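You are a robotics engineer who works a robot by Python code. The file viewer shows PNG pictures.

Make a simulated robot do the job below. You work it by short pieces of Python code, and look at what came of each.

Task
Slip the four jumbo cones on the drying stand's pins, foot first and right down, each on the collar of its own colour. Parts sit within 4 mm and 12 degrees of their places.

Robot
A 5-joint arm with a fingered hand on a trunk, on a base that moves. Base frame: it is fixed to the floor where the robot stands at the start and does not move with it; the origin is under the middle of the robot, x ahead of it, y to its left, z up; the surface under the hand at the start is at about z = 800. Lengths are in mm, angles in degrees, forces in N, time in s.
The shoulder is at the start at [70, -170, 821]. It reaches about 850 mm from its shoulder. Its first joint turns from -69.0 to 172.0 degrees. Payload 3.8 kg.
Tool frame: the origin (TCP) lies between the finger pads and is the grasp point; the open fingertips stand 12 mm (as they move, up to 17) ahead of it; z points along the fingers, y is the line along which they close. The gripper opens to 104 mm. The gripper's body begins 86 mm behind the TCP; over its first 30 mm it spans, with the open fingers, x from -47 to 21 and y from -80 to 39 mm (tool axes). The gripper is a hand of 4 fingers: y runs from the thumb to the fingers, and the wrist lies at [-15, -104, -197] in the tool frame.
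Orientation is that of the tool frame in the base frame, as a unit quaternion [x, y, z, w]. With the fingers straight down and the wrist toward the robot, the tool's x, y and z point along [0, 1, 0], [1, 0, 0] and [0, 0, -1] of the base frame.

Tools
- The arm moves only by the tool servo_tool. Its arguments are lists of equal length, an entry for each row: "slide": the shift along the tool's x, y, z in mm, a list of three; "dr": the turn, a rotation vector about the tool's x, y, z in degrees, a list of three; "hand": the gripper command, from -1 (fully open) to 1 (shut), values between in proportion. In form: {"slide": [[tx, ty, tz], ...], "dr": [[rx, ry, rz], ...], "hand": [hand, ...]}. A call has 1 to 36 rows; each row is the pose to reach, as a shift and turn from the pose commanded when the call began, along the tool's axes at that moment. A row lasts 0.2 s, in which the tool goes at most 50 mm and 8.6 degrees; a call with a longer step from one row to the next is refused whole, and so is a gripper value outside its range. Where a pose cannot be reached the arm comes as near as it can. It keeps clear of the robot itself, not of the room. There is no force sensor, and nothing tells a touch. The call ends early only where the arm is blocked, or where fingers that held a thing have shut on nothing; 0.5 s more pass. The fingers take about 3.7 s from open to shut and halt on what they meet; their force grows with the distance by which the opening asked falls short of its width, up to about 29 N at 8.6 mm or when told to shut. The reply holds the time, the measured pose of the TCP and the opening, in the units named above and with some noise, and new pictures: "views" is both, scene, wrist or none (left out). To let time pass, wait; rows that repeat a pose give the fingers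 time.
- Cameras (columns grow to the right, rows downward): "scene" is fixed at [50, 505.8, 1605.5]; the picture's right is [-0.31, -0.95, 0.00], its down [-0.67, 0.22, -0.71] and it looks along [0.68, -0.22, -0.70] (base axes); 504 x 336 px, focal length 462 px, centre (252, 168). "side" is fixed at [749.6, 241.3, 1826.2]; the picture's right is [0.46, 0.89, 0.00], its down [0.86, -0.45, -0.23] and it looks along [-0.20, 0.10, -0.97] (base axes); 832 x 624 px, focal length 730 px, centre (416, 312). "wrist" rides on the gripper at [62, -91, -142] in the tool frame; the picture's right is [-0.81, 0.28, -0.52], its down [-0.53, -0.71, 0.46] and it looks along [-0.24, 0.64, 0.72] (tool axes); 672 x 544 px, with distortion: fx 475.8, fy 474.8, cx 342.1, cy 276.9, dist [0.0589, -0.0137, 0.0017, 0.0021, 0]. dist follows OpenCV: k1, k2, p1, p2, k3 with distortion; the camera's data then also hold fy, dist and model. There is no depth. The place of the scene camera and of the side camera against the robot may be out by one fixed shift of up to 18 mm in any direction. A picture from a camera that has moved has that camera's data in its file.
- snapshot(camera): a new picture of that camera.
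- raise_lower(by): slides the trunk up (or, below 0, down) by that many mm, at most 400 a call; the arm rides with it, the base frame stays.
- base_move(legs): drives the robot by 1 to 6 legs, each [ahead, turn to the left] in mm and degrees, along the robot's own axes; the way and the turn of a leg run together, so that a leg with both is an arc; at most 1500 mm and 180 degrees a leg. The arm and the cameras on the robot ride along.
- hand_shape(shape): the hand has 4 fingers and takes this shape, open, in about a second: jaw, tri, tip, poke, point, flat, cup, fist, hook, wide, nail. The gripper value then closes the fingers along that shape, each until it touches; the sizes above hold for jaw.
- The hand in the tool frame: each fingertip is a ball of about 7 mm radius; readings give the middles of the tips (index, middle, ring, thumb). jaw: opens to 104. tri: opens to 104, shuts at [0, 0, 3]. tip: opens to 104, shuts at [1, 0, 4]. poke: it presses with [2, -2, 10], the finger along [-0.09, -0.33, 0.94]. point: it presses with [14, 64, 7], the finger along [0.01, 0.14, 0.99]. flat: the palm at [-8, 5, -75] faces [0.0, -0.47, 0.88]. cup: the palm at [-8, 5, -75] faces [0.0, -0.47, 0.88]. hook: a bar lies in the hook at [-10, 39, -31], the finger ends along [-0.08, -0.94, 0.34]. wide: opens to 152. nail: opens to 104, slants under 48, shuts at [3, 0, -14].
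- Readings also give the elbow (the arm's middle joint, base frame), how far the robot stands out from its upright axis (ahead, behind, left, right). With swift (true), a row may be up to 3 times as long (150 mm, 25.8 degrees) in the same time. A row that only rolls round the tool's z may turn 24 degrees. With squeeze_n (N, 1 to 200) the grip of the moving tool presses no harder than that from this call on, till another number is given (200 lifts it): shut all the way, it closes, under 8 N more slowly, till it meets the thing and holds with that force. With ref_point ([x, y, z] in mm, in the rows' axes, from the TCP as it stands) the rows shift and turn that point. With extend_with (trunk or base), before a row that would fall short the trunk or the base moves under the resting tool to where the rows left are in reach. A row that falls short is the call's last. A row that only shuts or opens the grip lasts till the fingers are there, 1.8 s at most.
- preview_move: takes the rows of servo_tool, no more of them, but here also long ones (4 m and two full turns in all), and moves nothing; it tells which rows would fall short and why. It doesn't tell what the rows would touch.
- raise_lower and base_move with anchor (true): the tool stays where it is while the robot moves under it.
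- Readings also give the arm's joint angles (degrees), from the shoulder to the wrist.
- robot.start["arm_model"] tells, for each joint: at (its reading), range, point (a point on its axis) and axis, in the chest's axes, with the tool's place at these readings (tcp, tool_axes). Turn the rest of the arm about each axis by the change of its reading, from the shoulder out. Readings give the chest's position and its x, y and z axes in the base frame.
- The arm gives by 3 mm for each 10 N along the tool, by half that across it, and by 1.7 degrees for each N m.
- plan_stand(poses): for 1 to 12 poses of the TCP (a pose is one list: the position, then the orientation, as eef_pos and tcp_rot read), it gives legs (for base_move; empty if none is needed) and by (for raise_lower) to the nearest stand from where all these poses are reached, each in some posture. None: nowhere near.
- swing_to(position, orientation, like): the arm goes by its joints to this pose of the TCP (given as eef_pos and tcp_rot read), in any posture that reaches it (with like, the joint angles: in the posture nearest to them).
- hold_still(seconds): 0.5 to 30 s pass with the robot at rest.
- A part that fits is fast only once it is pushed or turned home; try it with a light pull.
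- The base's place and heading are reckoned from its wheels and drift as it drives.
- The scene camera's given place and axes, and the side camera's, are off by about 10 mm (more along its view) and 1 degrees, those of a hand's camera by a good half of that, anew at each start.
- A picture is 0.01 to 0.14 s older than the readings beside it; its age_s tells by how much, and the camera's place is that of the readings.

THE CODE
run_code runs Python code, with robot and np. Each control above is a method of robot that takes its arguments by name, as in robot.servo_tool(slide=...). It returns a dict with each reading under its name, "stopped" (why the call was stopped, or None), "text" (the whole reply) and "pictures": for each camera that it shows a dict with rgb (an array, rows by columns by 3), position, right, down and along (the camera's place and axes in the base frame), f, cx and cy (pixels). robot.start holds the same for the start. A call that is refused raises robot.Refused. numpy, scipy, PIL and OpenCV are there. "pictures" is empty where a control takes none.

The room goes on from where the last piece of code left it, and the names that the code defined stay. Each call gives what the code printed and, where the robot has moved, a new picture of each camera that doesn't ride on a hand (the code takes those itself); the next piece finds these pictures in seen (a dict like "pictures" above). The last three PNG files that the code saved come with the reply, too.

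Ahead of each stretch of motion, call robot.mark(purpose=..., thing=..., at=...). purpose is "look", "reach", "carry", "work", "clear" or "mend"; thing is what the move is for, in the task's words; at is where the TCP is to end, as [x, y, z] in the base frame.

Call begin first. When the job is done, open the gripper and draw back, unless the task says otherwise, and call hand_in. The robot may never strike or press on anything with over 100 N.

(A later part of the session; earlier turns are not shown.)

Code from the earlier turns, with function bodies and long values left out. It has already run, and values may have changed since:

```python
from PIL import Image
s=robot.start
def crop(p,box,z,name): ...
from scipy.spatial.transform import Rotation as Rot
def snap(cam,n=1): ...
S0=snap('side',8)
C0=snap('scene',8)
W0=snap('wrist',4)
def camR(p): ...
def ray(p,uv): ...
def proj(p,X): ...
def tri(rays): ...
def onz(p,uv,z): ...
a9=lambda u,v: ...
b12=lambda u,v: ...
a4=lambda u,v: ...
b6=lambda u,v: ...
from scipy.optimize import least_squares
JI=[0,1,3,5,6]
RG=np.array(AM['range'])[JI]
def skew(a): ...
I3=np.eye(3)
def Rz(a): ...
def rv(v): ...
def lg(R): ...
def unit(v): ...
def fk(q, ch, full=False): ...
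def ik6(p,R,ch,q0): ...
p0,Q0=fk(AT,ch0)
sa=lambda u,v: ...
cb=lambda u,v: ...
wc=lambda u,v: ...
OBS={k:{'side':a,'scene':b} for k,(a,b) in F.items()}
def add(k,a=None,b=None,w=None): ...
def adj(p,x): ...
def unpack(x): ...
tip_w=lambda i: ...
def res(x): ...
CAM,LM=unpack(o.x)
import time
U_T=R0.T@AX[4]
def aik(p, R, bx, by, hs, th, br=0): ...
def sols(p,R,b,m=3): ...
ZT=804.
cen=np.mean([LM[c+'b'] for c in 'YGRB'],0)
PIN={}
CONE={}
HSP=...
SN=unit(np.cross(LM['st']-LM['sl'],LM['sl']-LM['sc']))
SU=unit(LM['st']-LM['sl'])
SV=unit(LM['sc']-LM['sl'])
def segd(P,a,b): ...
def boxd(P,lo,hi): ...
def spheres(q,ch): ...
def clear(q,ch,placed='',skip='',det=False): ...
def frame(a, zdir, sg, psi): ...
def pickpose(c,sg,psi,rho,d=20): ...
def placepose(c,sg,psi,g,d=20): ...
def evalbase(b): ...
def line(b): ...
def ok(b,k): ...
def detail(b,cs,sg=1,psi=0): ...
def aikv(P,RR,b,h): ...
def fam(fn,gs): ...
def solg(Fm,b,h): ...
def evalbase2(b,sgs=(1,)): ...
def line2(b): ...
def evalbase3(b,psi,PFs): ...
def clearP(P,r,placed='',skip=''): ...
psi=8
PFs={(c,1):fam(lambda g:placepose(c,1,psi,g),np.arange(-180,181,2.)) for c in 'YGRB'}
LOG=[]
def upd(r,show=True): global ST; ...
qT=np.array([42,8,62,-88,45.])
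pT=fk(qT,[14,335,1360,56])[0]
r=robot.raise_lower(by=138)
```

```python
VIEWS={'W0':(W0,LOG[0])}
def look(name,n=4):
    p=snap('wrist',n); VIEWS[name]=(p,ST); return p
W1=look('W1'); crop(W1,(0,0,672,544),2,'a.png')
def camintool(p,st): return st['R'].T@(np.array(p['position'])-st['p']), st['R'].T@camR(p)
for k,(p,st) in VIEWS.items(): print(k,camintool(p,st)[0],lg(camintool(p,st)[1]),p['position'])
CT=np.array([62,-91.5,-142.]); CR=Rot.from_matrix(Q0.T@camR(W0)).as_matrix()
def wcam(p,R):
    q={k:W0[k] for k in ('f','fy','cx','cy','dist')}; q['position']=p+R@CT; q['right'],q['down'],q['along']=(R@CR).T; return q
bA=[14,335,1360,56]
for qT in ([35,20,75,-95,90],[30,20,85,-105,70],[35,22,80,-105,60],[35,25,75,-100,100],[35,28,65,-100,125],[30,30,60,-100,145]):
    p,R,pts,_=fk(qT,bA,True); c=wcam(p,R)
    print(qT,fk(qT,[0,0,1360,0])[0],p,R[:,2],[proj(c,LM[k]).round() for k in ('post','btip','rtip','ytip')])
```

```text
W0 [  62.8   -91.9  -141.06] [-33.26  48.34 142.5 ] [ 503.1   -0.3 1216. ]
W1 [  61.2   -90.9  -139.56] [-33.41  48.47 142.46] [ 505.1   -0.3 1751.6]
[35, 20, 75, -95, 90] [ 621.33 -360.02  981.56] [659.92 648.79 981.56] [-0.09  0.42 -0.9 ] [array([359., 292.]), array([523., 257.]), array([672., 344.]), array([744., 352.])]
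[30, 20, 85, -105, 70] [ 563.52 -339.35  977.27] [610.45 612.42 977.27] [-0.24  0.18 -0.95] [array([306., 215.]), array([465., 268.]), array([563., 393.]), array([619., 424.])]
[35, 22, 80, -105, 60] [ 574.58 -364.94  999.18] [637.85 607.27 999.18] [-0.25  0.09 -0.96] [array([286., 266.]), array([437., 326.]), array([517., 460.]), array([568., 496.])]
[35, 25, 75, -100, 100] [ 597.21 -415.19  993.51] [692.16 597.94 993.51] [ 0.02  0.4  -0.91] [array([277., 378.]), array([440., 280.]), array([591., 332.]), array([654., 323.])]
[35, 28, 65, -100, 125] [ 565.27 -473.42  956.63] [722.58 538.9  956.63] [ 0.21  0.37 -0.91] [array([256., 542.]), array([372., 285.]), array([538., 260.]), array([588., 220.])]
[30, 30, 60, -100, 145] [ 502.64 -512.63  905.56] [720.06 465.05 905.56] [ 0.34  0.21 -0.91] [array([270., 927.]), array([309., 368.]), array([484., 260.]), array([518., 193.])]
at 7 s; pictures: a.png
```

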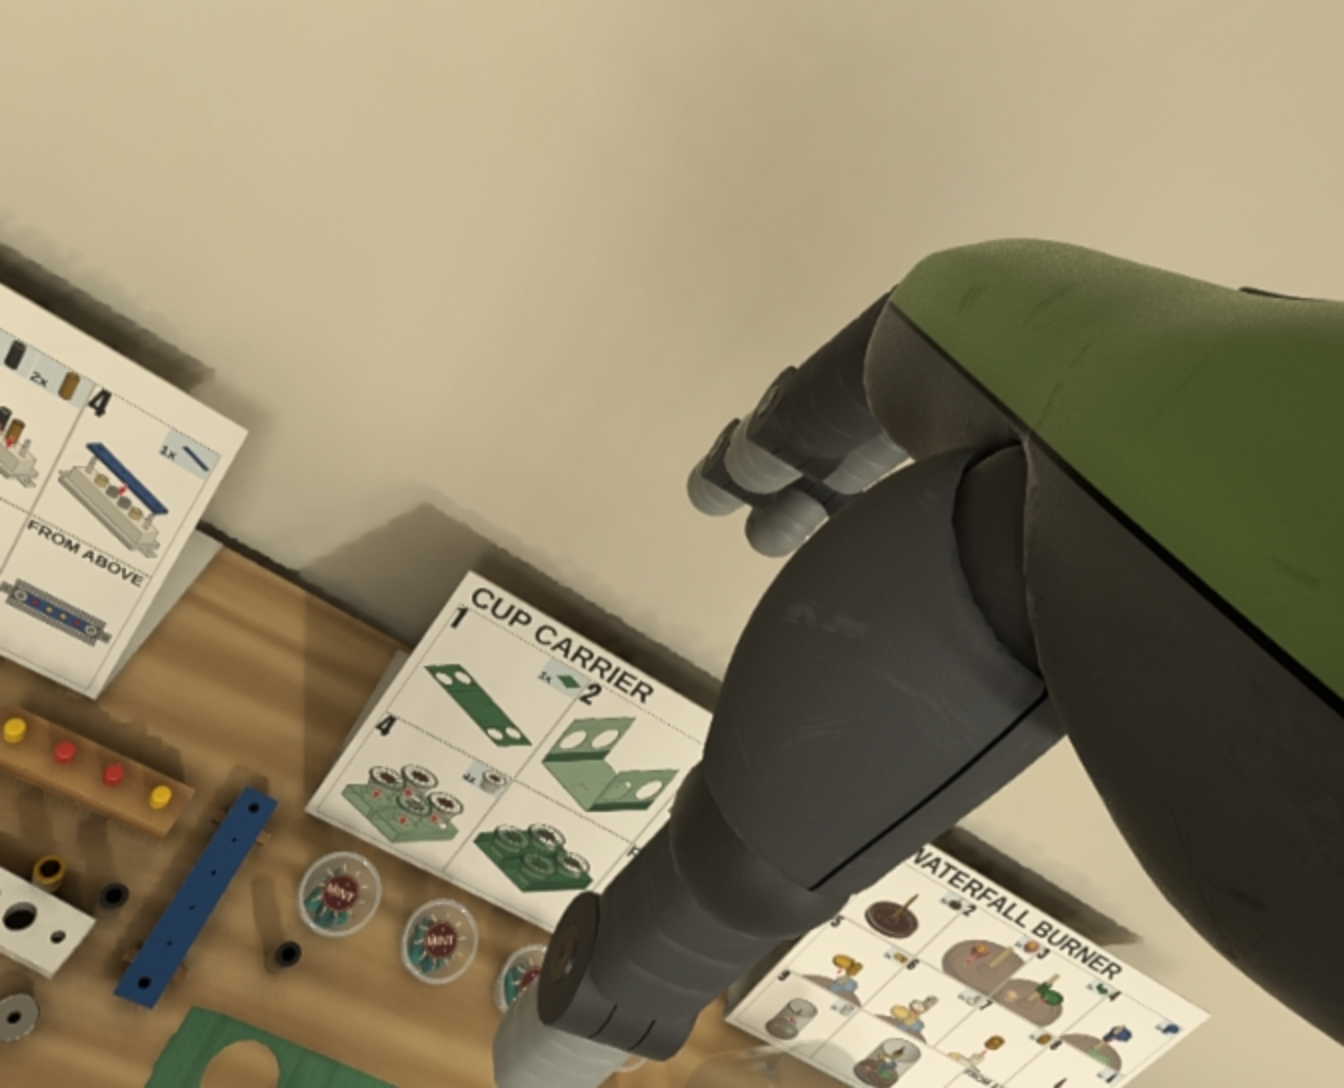

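```python
def basepath(b,legs,n=12):
    out=[]; x,y,t=b
    for d,a in legs:
        for i in range(n):
            x+=d/n*np.cos(np.radians(t+a/n/2)); y+=d/n*np.sin(np.radians(t+a/n/2)); t+=a/n; out.append((x,y,t))
    return out
legs=[[40,116],[325,-60]]
BP=basepath((0,0,0),legs); print(BP[-1])
for qT in ([30,30,85,-108,70],[28,32,92,-108,80],[30,33,90,-108,100]):
    ys=[];cl=[]
    for b in BP:
        P,r=spheres(qT,[b[0],b[1],1360,b[2]]); ys.append((P[:,1]+r).max()); cl.append(clear(qT,[b[0],b[1],1360,b[2]]))
    p,R=fk(qT,[BP[-1][0],BP[-1][1],1360,BP[-1][2]]); c=wcam(p,R)
    print(qT,fk(qT,[0,0,1360,0])[0],p,max(ys),min(cl),[proj(c,LM[k]).round() for k in ('post','btip','rtip','ytip')])
def rows(poses,ref):
    p,R=ref
    return [list(map(float,R.T@(a-p))) for a,b in poses],[list(map(float,lg(R.T@b))) for a,b in poses]
def ease(n): 
    t=np.arange(1,n+1)/n; return 0.45*t+0.55*(t*t*(3-2*t))
def steps(poses,ref):
    L=[ref]+list(poses)
    return max(np.linalg.norm(L[i+1][0]-L[i][0]) for i in range(len(poses))),max(np.linalg.norm(lg(L[i][1].T@L[i+1][1])) for i in range(len(poses)))
qT=np.array([28,32,92,-106,80.])
q0=ST['q']; ch=ST['ch']; ref=fk(q0,ch)
PS=[fk(q0+(qT-q0)*t,ch) for t in ease(24)]
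print(steps(PS,ref),[p.round() for p,_ in PS[::3]])
sl,dr=rows(PS,ref); print(robot.preview_move(slide=sl,dr=dr,hand=[-1]*len(sl))['text'])
```

```text
(np.float64(39.43464304909412), np.float64(338.1462659817455), 56.000000000000014)
[30, 30, 85, -108, 70] [ 533.27 -435.12 1008.14] [ 698.37  536.93 1008.14] 778.9437099231366 (np.float64(76.05629007686343), 'wall') [array([106., 382.]), array([328., 373.]), array([438., 494.]), array([496., 514.])]
[28, 32, 92, -108, 80] [ 538.53 -441.79 1036.07] [ 706.84  537.56 1036.07] 767.9422972219086 (np.float64(87.05770277809142), 'wall') [array([130., 455.]), array([342., 407.]), array([471., 506.]), array([534., 517.])]
[30, 33, 90, -108, 100] [ 553.55 -461.34 1052.41] [ 731.44  539.08 1052.41] 777.9447252773268 (np.float64(77.05527472267318), 'wall') [array([213., 543.]), array([387., 406.]), array([536., 450.]), array([596., 437.])]
(np.float64(43.58609768269683), np.float64(5.593204677089176)) [array([ 606.,  -69., 1601.]), array([ 647., -103., 1548.]), array([ 688., -154., 1465.]), array([ 710., -219., 1361.]), array([ 701., -288., 1251.]), array([ 664., -351., 1158.]), array([ 613., -400., 1091.]), array([ 568., -431., 1052.])]
every row is in reach
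fingertips at the last pose, as now bent (base frame): [[555.0, -500.0, 1031.0], [539.0, -501.0, 1026.0], [521.0, -502.0, 1027.0], [544.0, -384.0, 1042.0]]
at 7 s; pictures: scene, side
```

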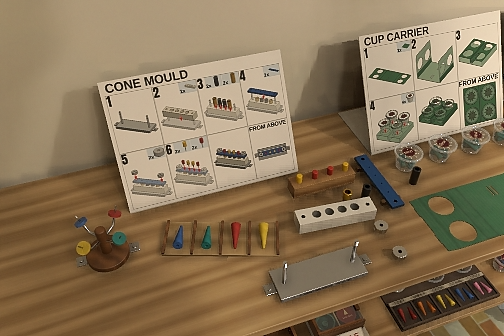

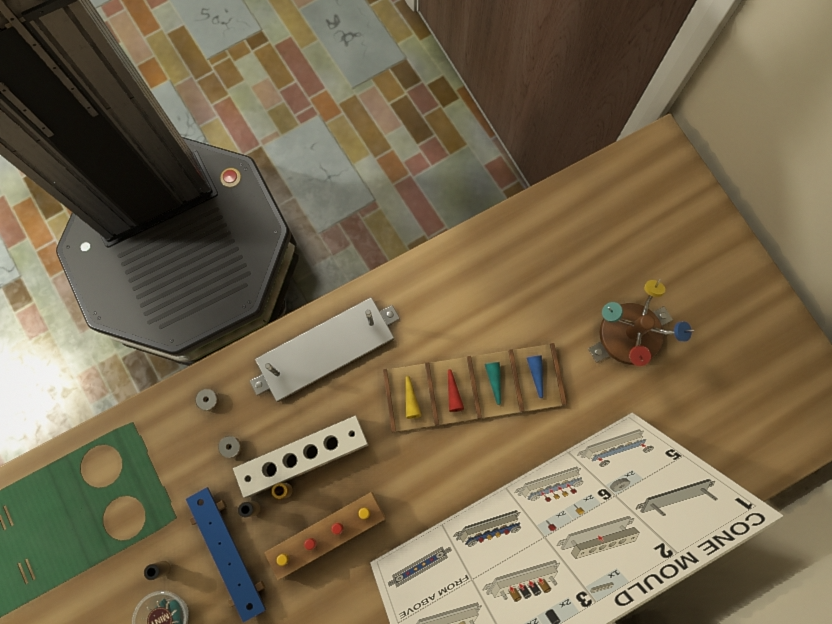

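```python
qT=np.array([24,28,99,-108,70.])
PS=[fk(q0+(qT-q0)*t,ch) for t in ease(24)]
print(steps(PS,ref),PS[-1][0])
robot.mark(purpose='reach',thing='red cone',at=[float(v) for v in PS[-1][0]])
r=robot.hand_shape(shape='tri'); upd(r); print(ST['tips'])
sl,dr=rows(PS,ref)
r=robot.servo_tool(slide=sl,dr=dr,hand=[0.3]*len(sl),views='none'); upd(r); print(r['text'])
W2=look('W2'); crop(W2,(0,0,672,544),2,'a.png')
```

```text
(np.float64(42.88335178248852), np.float64(4.8990943854188425)) [ 530.04 -390.43 1020.11]
t 8.2 stop None p [ 595.6  -61.6 1612.4] q [ 127.    -8.7   21.5 -111.5    8.7] ch [   0.5    0.1 1359.3    0. ] w 102.1 fk-p [ 0.35  0.03 -0.33] [ 0.08 -0.08  0.  ]
[[  9.   57.8   2.4]
 [ -8.8  59.6   4.2]
 [-25.1  -7.4 -51.2]
 [ -0.4 -59.    1.5]]
t 13.4 stop None p [ 531.1 -389.9 1021.4] q [  24.4   28.    99.  -108.3   69.9] ch [   0.3   -0.2 1359.3    0. ] w 35.2 fk-p [-0.07 -0.64  1.58] [ 0.11  0.1  -0.02]
t: 13.4
eef_pos: [531.1, -389.9, 1021.4]
tcp_rot: [0.989, 0.121, 0.05, -0.066]
width: 35.2
shape: tri
fingertips: [[8.2, 24.4, 4.0], [-9.6, 24.6, 3.8], [-25.2, -7.9, -55.0], [0.8, -26.1, 3.1]]
joint angles: [24.4, 28.0, 0.0, 99.0, 0.0, -108.3, 69.9]
elbow: [221.5, -328.0, 1097.8]
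joints allow a turn about the tool's z of: [0.0, 0.0]
trunk travel left (down, up): [-812.0, 128.0]
robot x, y, heading: [3.1, 0.7, 0.0]
stands out: [567.0, 272.0, 309.0, 459.0]
chest position: [0.3, -0.2, 1359.3]
chest axes: [[1.0, 0.0, 0.0001], [0.0, 1.0, 0.0003], [-0.0001, -0.0003, 1.0]]
at 13 s; pictures: scene, side, a.png
```

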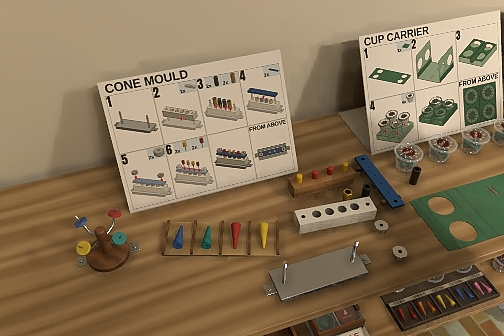

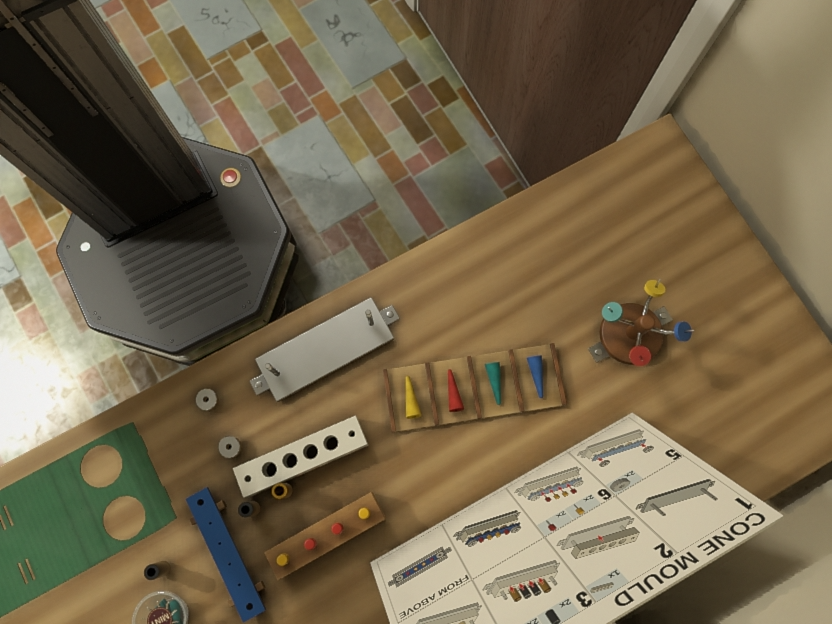

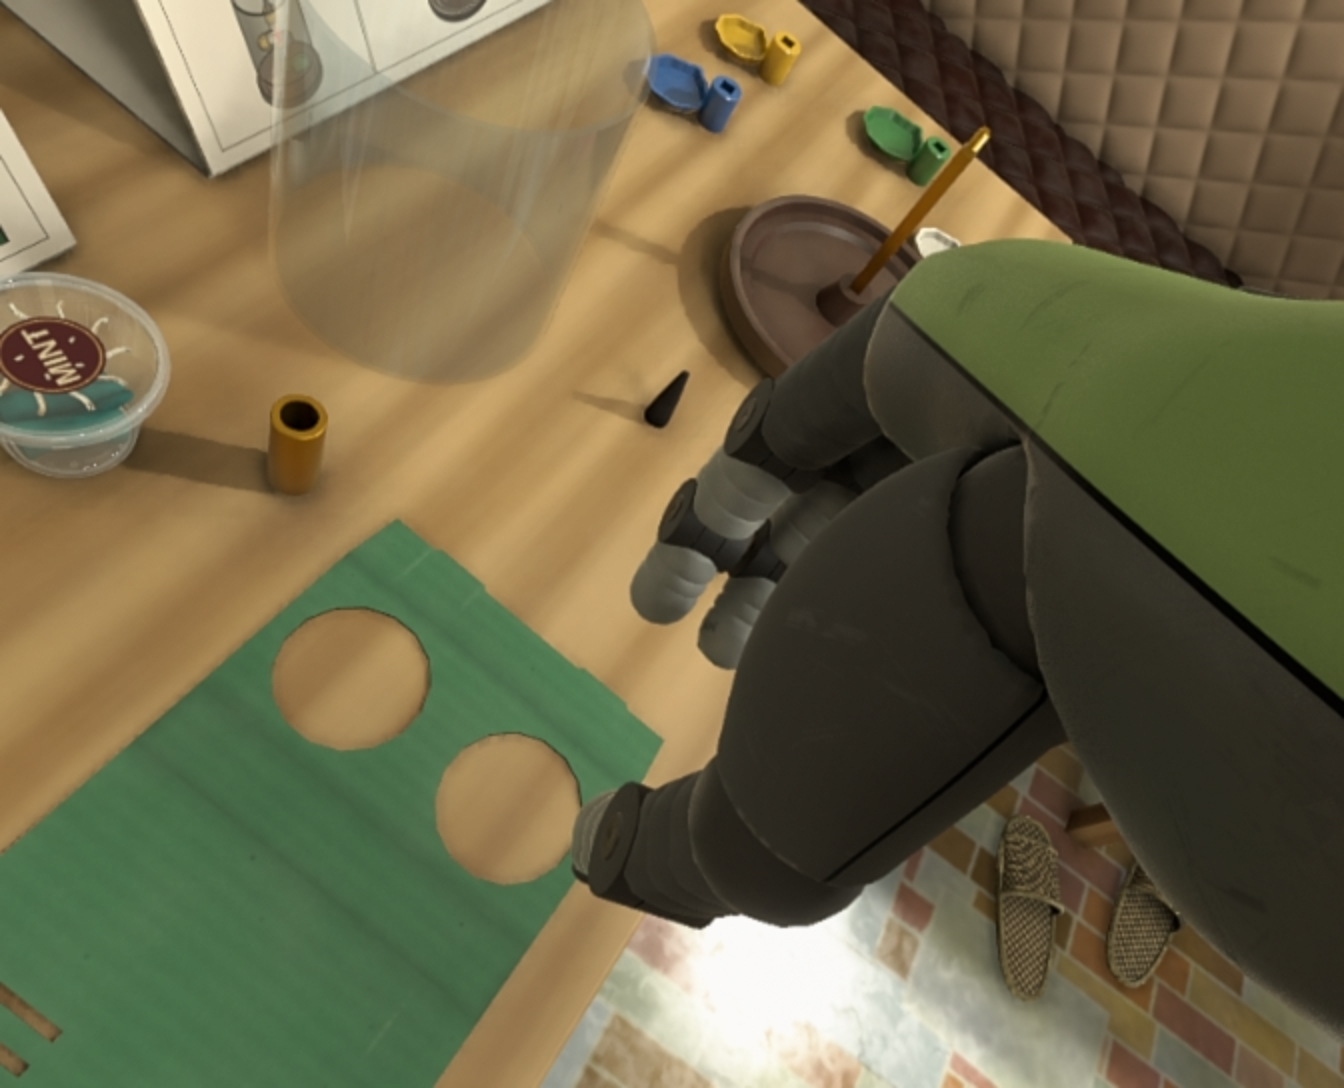

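```python
legs=[[0,116],[352,-60]]
BP=basepath((0,0,0),legs); b=BP[-1]; pE=fk(ST['q'],[b[0],b[1],1360,b[2]])[0]
print(b,pE,min(clear(ST['q'],[b[0],b[1],1360,b[2]]) for b in BP))
robot.mark(purpose='reach',thing='red cone',at=[float(v) for v in pE])
r=robot.base_move(legs=legs); upd(r); print(r['text'])
W3=look('W3'); crop(W3,(0,0,672,544),2,'a.png')
```

```text
(np.float64(23.45505083962307), np.float64(335.4228540916614), 56.000000000000014) [ 643.84  557.15 1023.68] (np.float64(124.91702209663617), 'wall')
t 22.0 stop None p [ 642.2  548.8 1023.4] q [  24.5   28.    98.8 -108.3   69.8] ch [  20.9   329.9  1359.4    55.79] w 35.2 fk-p [ 0.35  0.45 -0.53] [ 0.05  0.15 -0.03]
t: 22.0
eef_pos: [642.2, 548.8, 1023.4]
tcp_rot: [0.818, 0.57, 0.012, -0.081]
width: 35.2
shape: tri
fingertips: [[8.2, 24.4, 4.0], [-9.6, 24.6, 3.8], [-25.2, -7.9, -55.0], [0.8, -26.1, 3.1]]
joint angles: [24.5, 28.0, 0.0, 98.8, 0.0, -108.3, 69.8]
elbow: [418.8, 327.4, 1095.4]
trunk travel left (down, up): [-811.0, 129.0]
robot x, y, heading: [22.6, 329.3, 55.5]
stands out: [567.0, 272.0, 309.0, 459.0]
chest position: [20.9, 329.9, 1359.4]
chest axes: [[0.5623, 0.827, 0.0003], [-0.827, 0.5623, 0.0001], [0.0, -0.0003, 1.0]]
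at 22 s; pictures: scene, side, a.png
```

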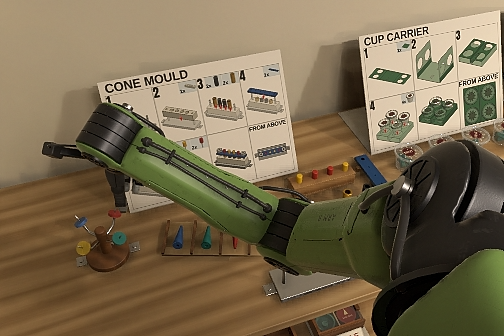

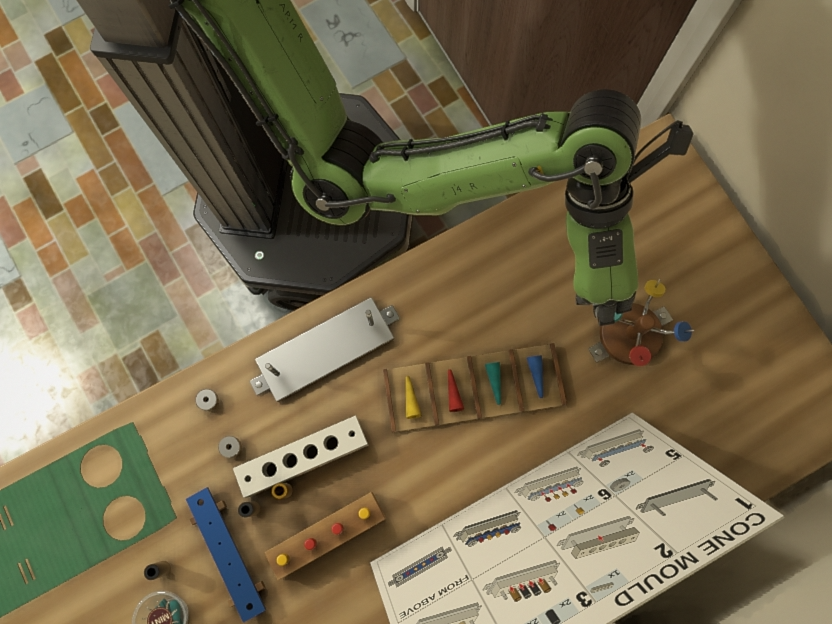

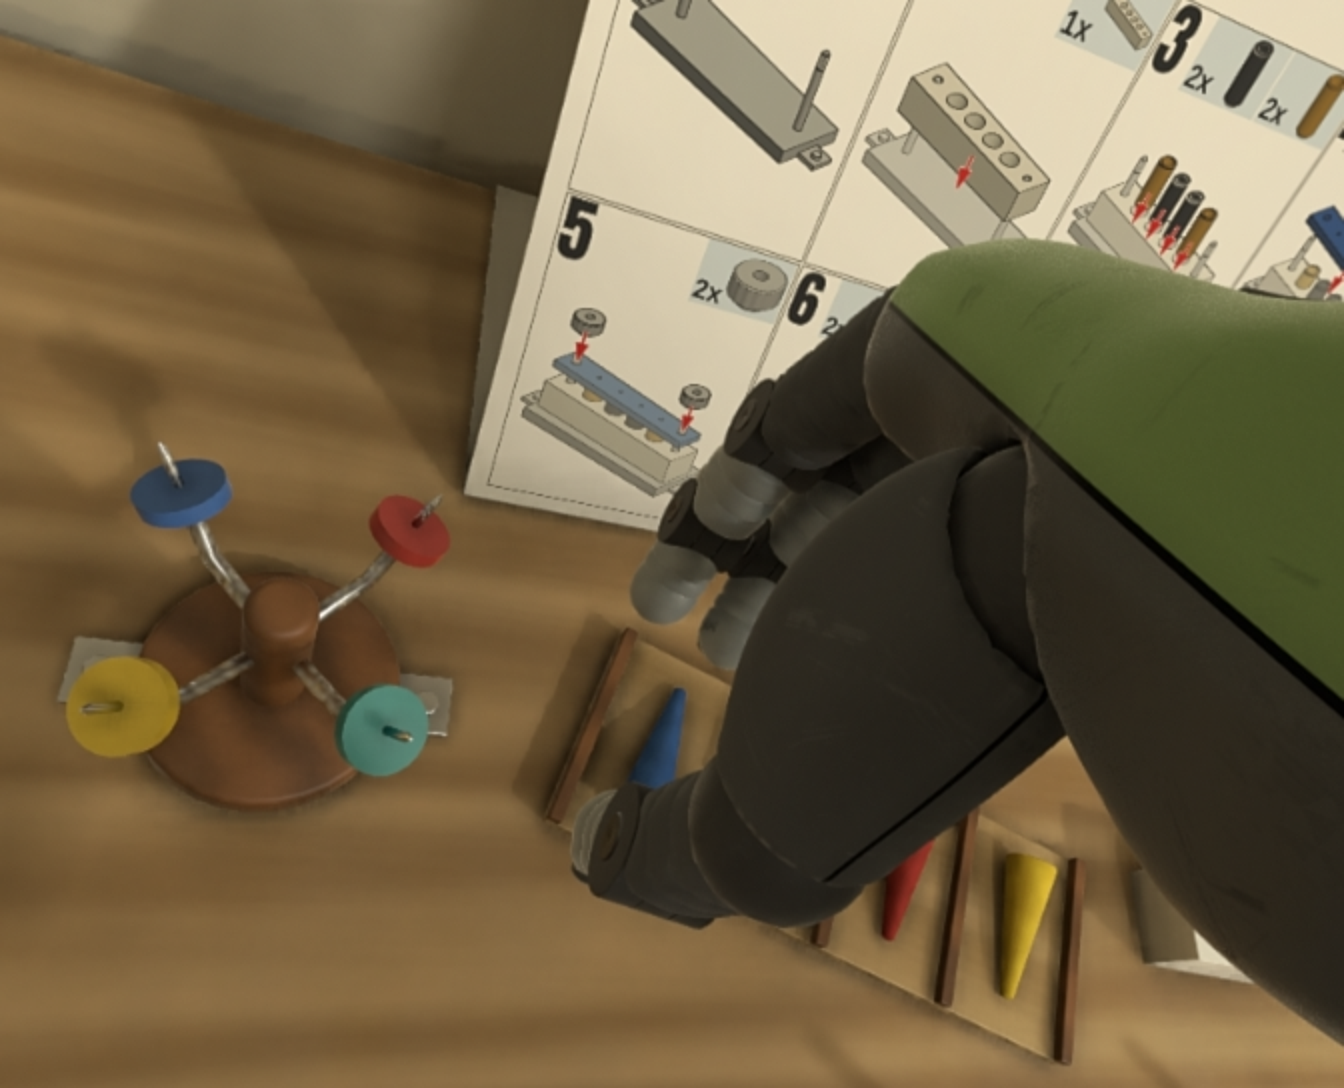

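```python
from PIL import ImageDraw
def cropm(p,box,z,name,marks=[],lines=[],gam=1.0):
    a=p['rgbf'] if 'rgbf' in p else p['rgb'].astype(float)
    a=(255*(a/255)**gam).clip(0,255).astype('uint8')
    im=Image.fromarray(a).crop(box); im=im.resize((int(im.width*z),int(im.height*z)),Image.BICUBIC); d=ImageDraw.Draw(im)
    T=lambda uv:((uv[0]-box[0])*z,(uv[1]-box[1])*z)
    for uv in marks:
        x,y=T(uv); d.line([x-5,y,x+5,y],fill=(255,0,255)); d.line([x,y-5,x,y+5],fill=(255,0,255))
    for L in lines: d.line([T(uv) for uv in L],fill=(0,255,255))
    im.save(name)
cropm(W3,(20,200,260,420),5,'a.png')
cropm(W3,(260,270,560,544),4,'b.png',gam=.7)
cropm(W1,(0,130,440,544),2.5,'c.png')
```

```text
at 22 s; pictures: a.png, b.png, c.png
```

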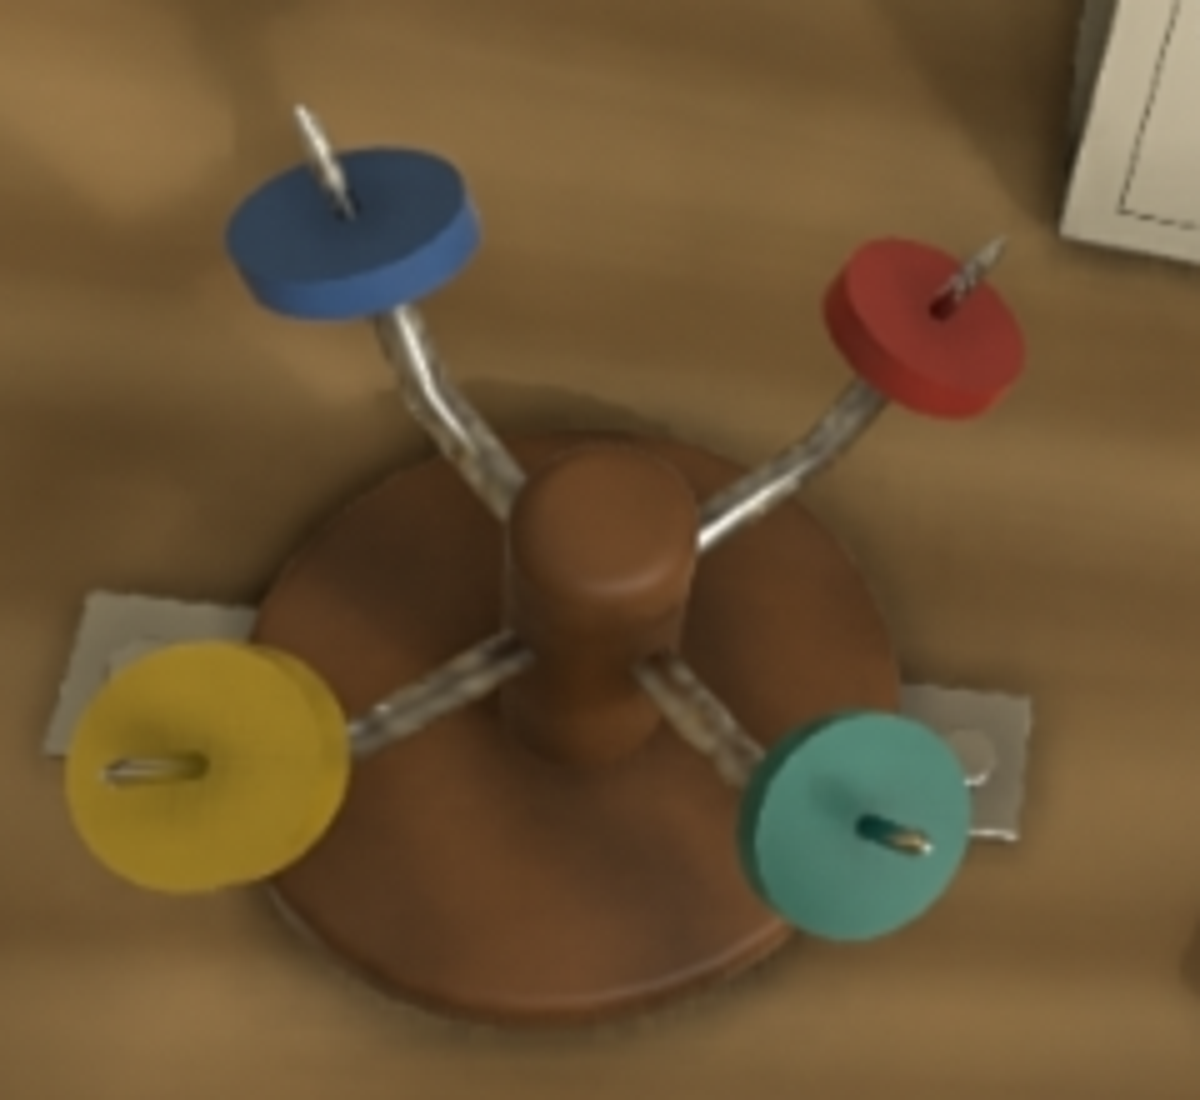

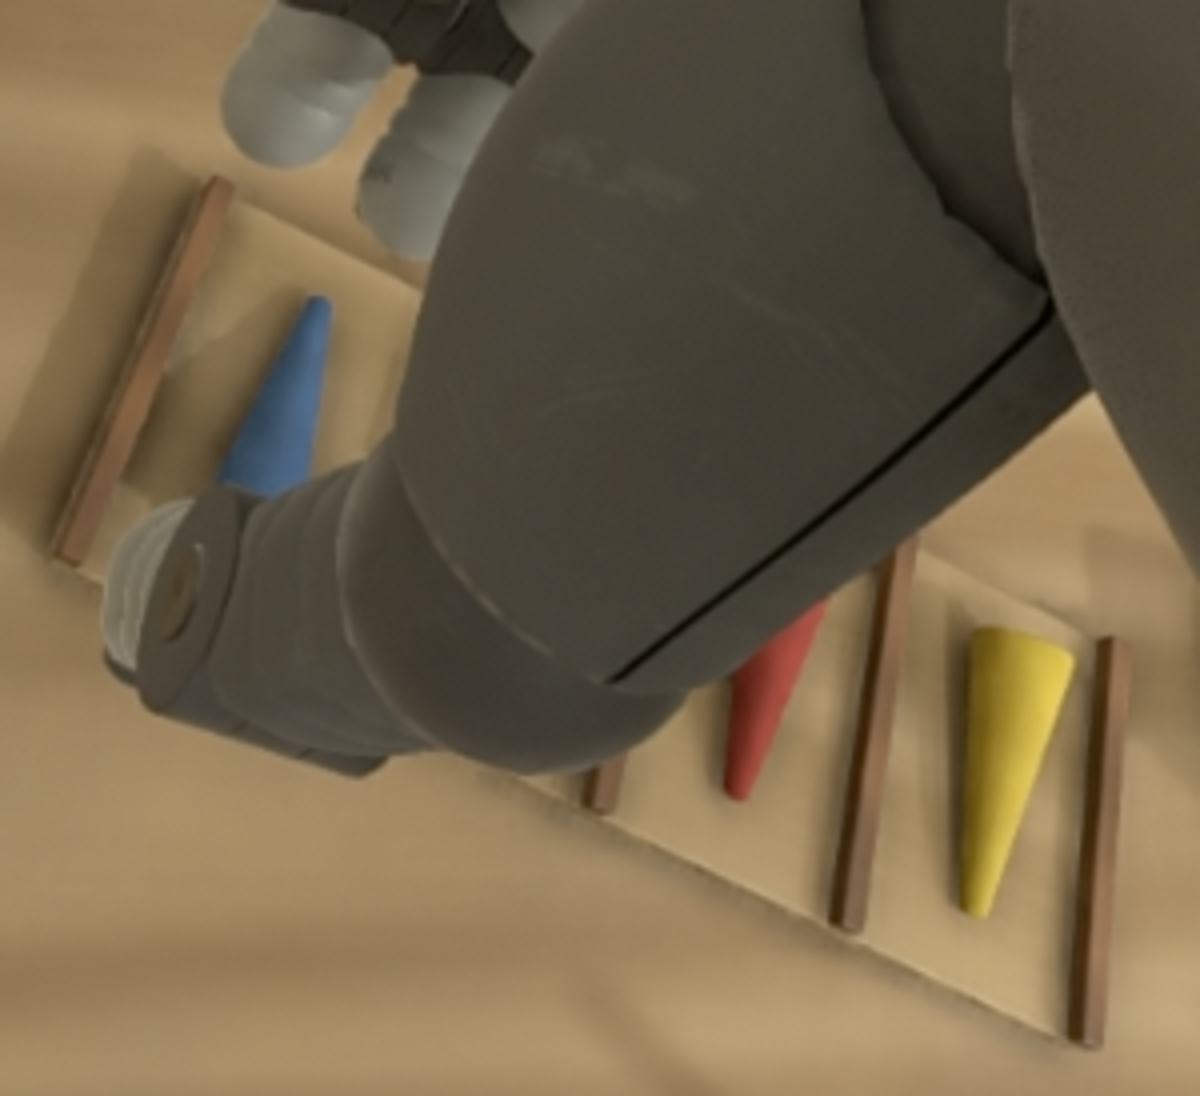

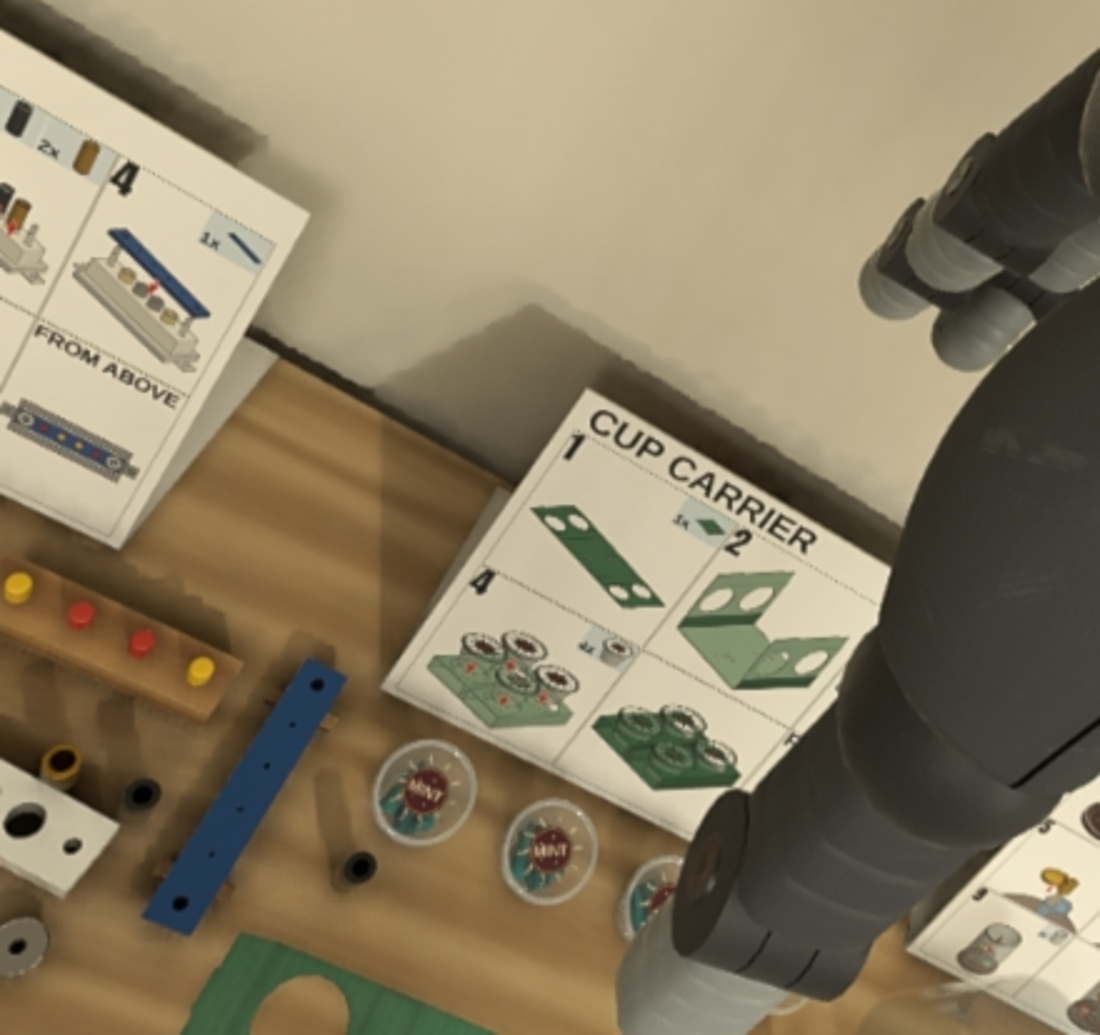

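```python
def addv(view,box,z,d):
    for k,(u,v) in d.items(): OBS.setdefault(k,{})[view]=(box[0]+u/z,box[1]+v/z)
addv('W3',(20,200),5,{'Bb':(345,212),'Bt':(299,107),'Rb':(938,311),'Rt':(1005,238),'Yb':(195,766),'Yt':(101,774),'Gb':(868,826),'Gt':(932,848),'post':(604,520),'s1':(970,757),'sl':(1061,235)})
addv('W3',(260,270),4,{'btip':(320,301),'rtip':(737,793),'ytip':(975,911),'tr4':(222,180),'tr3':(69,556),'tr1':(1090,1042),'tr2':(1116,639),'d2n':(849,925),'d3n':(601,806)})
addv('side',(370,260),4,{'d2n':(230,412),'d3n':(396,385),'d4n':(563,359),'d2f':(267,658),'d3f':(438,632),'d4f':(608,606)})
addv('W1',(0,130),2.5,{'h1':(317,685),'h2':(292,724),'h3':(266,765),'h4':(240,809),'h5':(211,854),'h6':(180,903),'t1':(360,867),'t2':(143,794),'t3':(62,761),'w1':(72,845),'w2':(25,820),'n1':(17,946),'gc':(241,933),'sc':(120,549),'sc2':(382,689),'st2':(587,388)})
TIPOBS=[('W3',0,(260+278/4,270+110/4)),('W3',1,(260+416/4,270+202/4)),('W1',0,(890/2.5,130+290/2.5)),('W1',1,(968/2.5,130+338/2.5))]
EPOCH={'W0':0,'W1':0,'W2':0,'W3':1}
def toolpose(st,p=None):
    P,Q=fk(st['q'],st['ch']); Rs=[Q,st['R']]
    return (P+st['p'])/2,Rot.from_matrix(Rs).mean().as_matrix()
from scipy.sparse import lil_matrix
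def BA(show=True):
    global CAM,LM,HE,EOFF,TP
    keys=[k for k in OBS if len(OBS[k])>=2]; vs=sorted({c for k in keys for c in OBS[k] if c[0]=='W'},key=lambda v:int(v[1:])); ne=max(EPOCH[v] for v in vs)
    nom={v:toolpose(VIEWS[v][1]) for v in vs}
    c0={'side':S0,'scene':C0}; c0.update({v:wcam(*nom[v]) for v in vs}); c0.update(CAM)
    X0=np.array([LM[k] if k in LM else tri([ray(c0[c],uv) for c,uv in OBS[k].items()])[0] for k in keys])
    n0=18+3*ne; n1=n0+6*len(vs); ki={k:i for i,k in enumerate(keys)}
    ob={c:(np.array([ki[k] for k in keys if c in OBS[k]]),np.array([OBS[k][c] for k in keys if c in OBS[k]])) for c in ['side','scene']+vs}
    PV=np.array([680,480,0.])
    def un(x):
        cams={'side':adj(S0,x[0:6]),'scene':adj(C0,x[6:12])}; ct=CT+x[12:15]; cr=rv(x[15:18])@CR
        eo={0:(I3,np.zeros(3))}
        for e in range(ne):
            y=x[18+3*e:21+3*e]; B=Rz(y[2]); eo[e+1]=(B,PV-B@PV+np.r_[y[:2],0])
        tp={}
        for i,v in enumerate(vs):
            y=x[n0+6*i:n0+6*i+6]; B,t=eo[EPOCH[v]]; p=B@(nom[v][0]+y[:3])+t; R=B@rv(y[3:])@nom[v][1]; tp[v]=(p,R)
            q={k:W0[k] for k in ('f','fy','cx','cy','dist')}; q['position']=p+R@ct; q['right'],q['down'],q['along']=(R@cr).T; cams[v]=q
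        return cams,x[n1:].reshape(-1,3),(ct,cr),eo,tp
    def res(x):
        cams,XX,he,eo,tp=un(x); X=dict(zip(keys,XX)); r=[]
        for c,(ii,uv) in ob.items(): r.append(((proj(cams[c],XX[ii])-uv)/(0.6 if c[0]=='W' else 0.35)).ravel())
        r.append(x[:n1]/np.array([12,12,12,.7,.7,.7]*2+[4,4,4,.4,.4,.4]+[20,20,2]*ne+[.5,.5,.5,.07,.07,.07]*len(vs)))
        r.append([(X['gc'][2]-X['gc2'][2])/.5,(X['sl'][2]-X['sc'][2])/.5,(X['sc2'][2]-X['sc'][2])/.5,(X['h1'][2]-X['h6'][2])/.5,(X['m1'][2]-X['m2'][2])/.5])
        for v,i,uv in TIPOBS: r.append((proj(cams[v],tp[v][0]+tp[v][1]@VIEWS[v][1]['tips'][i])-uv)/2.5)
        for c,i,uv in [('side',0,(400/3.5,280+895/3.5)),('side',3,(230/3.5,280+535/3.5)),('scene',0,(384+312/7,30+555/7)),('scene',3,(384+592/7,30+795/7))]: r.append((proj(cams[c],tip_w(i))-uv)/3)
        return np.concatenate(r)
    o=least_squares(res,np.r_[np.zeros(n1),X0.ravel()],loss='soft_l1',f_scale=2,x_scale='jac',max_nfev=40)
    CAM,XX,HE,EOFF,TP=un(o.x); LM=dict(zip(keys,XX)); sd=np.sqrt(np.diag(np.linalg.inv(o.jac.T@o.jac)))
    print('cost',round(o.cost,1),'cams',o.x[:12]); print('HE',o.x[12:18],'sd',sd[12:18],'base',o.x[18:n0],'sd',sd[18:n0])
    for i,v in enumerate(vs): print(v,o.x[n0+6*i:n0+6*i+6],end='; ')
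    print('\nbig',[(k,c,np.round(proj(CAM[c],LM[k])-uv,1)) for k in keys for c,uv in OBS[k].items() if np.abs(proj(CAM[c],LM[k])-uv).max()>1.2])
    if show:
        for k in keys:
            if LM[k][1]>230: print(k,LM[k],sd[n1+3*ki[k]:n1+3*ki[k]+3])
t0=time.time(); BA(); print(time.time()-t0, LM['gc'])
```

```text
cost 37.6 cams [ 2.62  0.46 17.76 -0.12  0.17 -0.31  8.37 -7.99  9.    0.13 -0.78 -0.04]
HE [-6.39 -0.32 -0.84  0.19 -0.2  -0.21] sd [1.1  1.57 1.74 0.12 0.1  0.29] base [ 1.98 -8.64 -0.44] sd [3.2  2.72 0.15]
W0 [ 0.04 -0.06  0.25  0.01 -0.   -0.01]; W1 [-0.04 -0.09 -0.03 -0.01  0.01  0.01]; W3 [ 0.   -0.01 -0.15  0.   -0.   -0.  ]; 
big []
Yb [672.37 647.76 887.42] [3.89 3.06 2.55]
Yt [666.69 653.29 900.32] [3.91 3.08 2.54]
Gb [673.79 577.36 887.19] [3.57 2.78 2.46]
Gt [667.9  571.35 901.04] [3.54 2.75 2.46]
Rb [744.01 578.8  888.25] [3.63 2.81 2.43]
Rt [749.72 573.32 901.4 ] [3.62 2.79 2.38]
Bb [742.43 649.28 888.23] [3.95 3.1  2.52]
Bt [747.53 654.65 901.81] [3.97 3.12 2.45]
post [708.53 613.21 884.76] [3.75 2.93 2.5 ]
s1 [709.5  557.17 806.03] [3.53 2.76 2.86]
s2 [706.63 668.82 805.  ] [4.04 3.23 2.85]
ytip [613.54 296.92 811.98] [2.41 1.83 2.59]
rtip [633.24 354.93 812.32] [2.64 2.01 2.59]
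gtip [708.83 392.95 811.09] [2.87 2.16 2.77]
btip [728.13 450.6  811.46] [3.11 2.37 2.64]
gfoot [654.27 411.98 819.  ] [2.89 2.21 2.73]
bfoot [673.57 469.55 818.68] [3.14 2.43 2.74]
tr1 [589.83 273.42 813.44] [2.32 1.78 2.58]
tr2 [673.62 244.45 812.59] [2.29 1.67 2.59]
tr3 [668.78 503.21 811.69] [3.26 2.53 2.66]
tr4 [752.64 474.46 811.59] [3.23 2.47 2.65]
m1 [486.65 303.79 813.19] [2.44 2.02 2.74]
sl [806.61 553.96 806.86] [3.62 2.84 2.58]
st [ 955.72  557.23 1066.23] [3.88 3.05 2.41]
m3 [555.15 305.57 813.18] [2.44 1.94 2.78]
d2n [609.7  331.32 813.67] [2.55 1.96 2.66]
d3n [629.04 388.5  813.51] [2.77 2.13 2.67]
1.7776546478271484 [637.83 -73.37 804.69]
at 22 s; pictures: none, as the robot has not moved
```

```python
EP=1; EP0=len(LOG)-1
def chw():
    c=np.mean([l['ch'] for l in LOG[EP0:]],0); hs=[l['ch'][2] for l in LOG[EP0:]][::-1]; k=1
    while k<len(hs) and abs(hs[k]-hs[0])<0.8: k+=1
    B,t=EOFF.get(EP,EOFF[max(EOFF)]); p=B@np.r_[c[:2],np.mean(hs[:k])]+t
    return np.r_[p,c[3]+lg(B)[2]]
def refresh():
    global cen,ZT,SN,SU,SV
    cen=np.mean([LM[c+'b'] for c in 'YGRB'],0); ZT=LM['s1'][2]-3.5
    SN=unit(np.cross(LM['st']-LM['sl'],LM['sl']-LM['sc'])); SU=unit(LM['st']-LM['sl']); SV=unit(LM['sc']-LM['sl'])
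    for c in 'YGRB':
        d=LM[c+'b']-cen; d[2]=0; PIN[c]=(LM[c+'b'],unit(d)*.5+np.array([0,0,.866]))
        CONE[c]=(LM[c.lower()+'tip']-58*CONE[c][1],CONE[c][1])
refresh()
def ik5(p,R,ch,q0,w=(1,1,1),pt=(0,0,0)):
    pt=np.array(pt,float)
    def f(q):
        P,Q=fk(q,ch); return np.r_[10*(P+Q@pt-p),np.array(w)*lg(R.T@Q)]
    lo=RG[:,0]+3;hi=RG[:,1]-3; lo[2]=20
    o=least_squares(f,np.clip(q0,lo+.01,hi-.01),bounds=(lo,hi)); P,Q=fk(o.x,ch)
    return o.x,P+Q@pt-p,lg(R.T@Q)
ch=chw(); print(ch,ZT)
for c in 'RY':
  for psi in (0,5,10):
    p,R=pickpose(c,1,psi,0); print(c,psi,[(round(h),q.round()) for h,q in sols(p,R,ch[[0,1,3]])],ik5(p,R,ch,[20,33,52,-102,151]))
p,R=pickpose('R',1,5,0)
qA=ik5(p+[0,0,70],R,ch,[20,33,52,-102,151]); print(qA)
for t in (0.25,.4,.5,.6,.75,1):
    q=ST['q']+(qA[0]-ST['q'])*t; P,Q=fk(q,ch); c=wcam(P,Q); print(t,P,clear(q,ch),[proj(c,LM[k]).round() for k in ('Rb','Gb','btip','bfoot','gtip','rtip','ytip')])
```

```text
[  21.74  326.34 1359.4    55.35] 802.5262001116514
R 0 [(1360, array([  28.,   30.,   41., -100.,  145.]))] (array([  27.57,   30.11,   41.28, -100.25,  145.44]), array([ 0.,  0., -0.]), array([-0.02,  0.01, -0.01]))
R 5 [(1324, array([  22.,   32.,   57., -109.,  149.]))] (array([  23.39,   30.03,   48.31, -100.67,  149.61]), array([-0., -0.,  0.]), array([ 1.58, -0.82,  0.57]))
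R 10 [] (array([  20.1 ,   30.03,   53.59, -100.34,  153.43]), array([-0., -0.,  0.]), array([ 3.32, -2.23,  1.52]))
Y 0 [] (array([  17.04,   32.55,   52.27, -105.35,  146.58]), array([ 0.  ,  0.01, -0.  ]), array([-5.89,  2.59, -1.82]))
Y 5 [(1420, array([ 19.,  30.,  39., -89., 151.]))] (array([  13.09,   32.61,   58.45, -104.73,  151.31]), array([ 0.,  0., -0.]), array([-3.62,  2.19, -1.49]))
Y 10 [(1388, array([ 12.,  31.,  56., -97., 156.]))] (array([   9.97,   32.71,   63.06, -103.68,  155.59]), array([ 0.,  0., -0.]), array([-1.36,  1.04, -0.69]))
(array([  12.47,   34.15,   76.59, -112.  ,  150.87]), array([ 0.03,  0.  , -0.04]), array([ 4.77,  7.12, -5.3 ]))
0.25 [655.21 505.11 980.94] (np.float64(111.66751800267038), 'G') [array([101., 280.]), array([131., 414.]), array([298., 309.]), array([299., 383.]), array([370., 317.]), array([444., 395.]), array([508., 399.])]
0.4 [660.72 478.99 957.61] (np.float64(102.68849975921921), 'G') [array([ -2., 343.]), array([ 70., 498.]), array([254., 312.]), array([271., 394.]), array([335., 303.]), array([427., 369.]), array([492., 357.])]
0.5 [663.89 459.63 943.04] (np.float64(103.97736974010375), 'G') [array([-90., 427.]), array([ 25., 595.]), array([221., 330.]), array([251., 417.]), array([307., 306.]), array([414., 361.]), array([478., 338.])]
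0.6 [666.5  438.78 929.43] (np.float64(111.59285740037188), 'G') [array([-197.,  565.]), array([-20., 743.]), array([187., 363.]), array([233., 456.]), array([279., 321.]), array([400., 362.]), array([462., 326.])]
0.75 [669.07 404.86 911.08] (np.float64(111.07299993253196), 'table') [array([-362.,  926.]), array([ -58., 1101.]), array([141., 449.]), array([217., 547.]), array([240., 370.]), array([383., 381.]), array([440., 324.])]
1 [668.84 342.47 887.18] (np.float64(84.41832499081295), 'table') [array([  84695., -199565.]), array([  3550., -35804.]), array([108., 732.]), array([263., 832.]), array([210., 538.]), array([386., 464.]), array([421., 362.])]
at 22 s; pictures: none, as the robot has not moved
```

```python
QC=qT.copy()   # commanded joints
HAND=0.3
def runq(Qs,hand=None,hs=None,**kw):
    global QC,HAND
    ch=chw(); ref=fk(QC,ch)
    PS=[fk(q,ch+[0,0,0 if hs is None else hs[i],0]) for i,q in enumerate(Qs)]
    sl,dr=rows(PS,ref)
    if hand is None: hand=HAND
    H=[float(h) for h in hand] if np.ndim(hand) else [float(hand)]*len(sl)
    r=robot.servo_tool(slide=sl,dr=dr,hand=H,views='none',**kw); upd(r); QC=np.array(Qs[-1],float); HAND=H[-1]
    print('  dq',ST['q']-QC,'dp',fk(ST['q'],chw())[0]-PS[-1][0],[l for l in r['text'].split('\n') if l.split(':')[0] not in ('t','eef_pos','tcp_rot','width','shape','joint angles','elbow','trunk travel left (down, up)','robot x, y, heading','stands out','chest position','chest axes',"joints allow a turn about the tool's z of")])
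    return r
def rk(p):
    B,t=EOFF.get(EP,EOFF[max(EOFF)]); return [round(float(v),1) for v in B.T@(np.array(p)-t)]
def jpath(q0,q1,v=35,w=7):
    ch=chw()
    for n in range(2,200):
        Qs=[q0+(q1-q0)*t for t in ease(n)]; a,b=steps([fk(q,ch) for q in Qs],fk(q0,ch))
        if a<=v and b<=w: return Qs
NV=4
def look2(n=4):
    global NV
    name='W%d'%NV; NV+=1; EPOCH[name]=EP; p=look(name,n); print(name); return p
def curpose():
    B,t=EOFF.get(EP,EOFF[max(EOFF)]); p,R=toolpose(ST); return B@p+t,B@R
def hcam(p,R):
    q={k:W0[k] for k in ('f','fy','cx','cy','dist')}; q['position']=p+R@HE[0]; q['right'],q['down'],q['along']=(R@HE[1]).T; return q
qA=np.array([17,33,68,-108,149.]); q1=QC+(qA-QC)*.62
robot.mark(purpose='reach',thing='red cone',at=rk(fk(q1,ch)[0]))
runq(jpath(QC,q1))
W4=look2(); c=hcam(*curpose())
cropm(W4,(0,0,672,544),2,'a.png',marks=[proj(c,LM[k]) for k in LM if LM[k][1]>100],gam=.8)
```

```text
t 24.3 stop None p [676.2 452.2 921.3] q [  20.    31.1   79.9 -108.4  119.1] ch [  21.2   330.   1359.4    55.79] w 35.2 fk-p [-0.08 -0.31 -0.32] [-0.13 -0.03 -0.09]
  dq [ 0.34  0.    0.12 -0.4   0.12] dp [0.69 1.58 2.87] ['fingertips: [[8.2, 24.4, 4.0], [-9.6, 24.6, 3.8], [-25.2, -7.9, -55.0], [0.8, -26.1, 3.1]]']
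W4
at 24 s; pictures: scene, side, a.png
```

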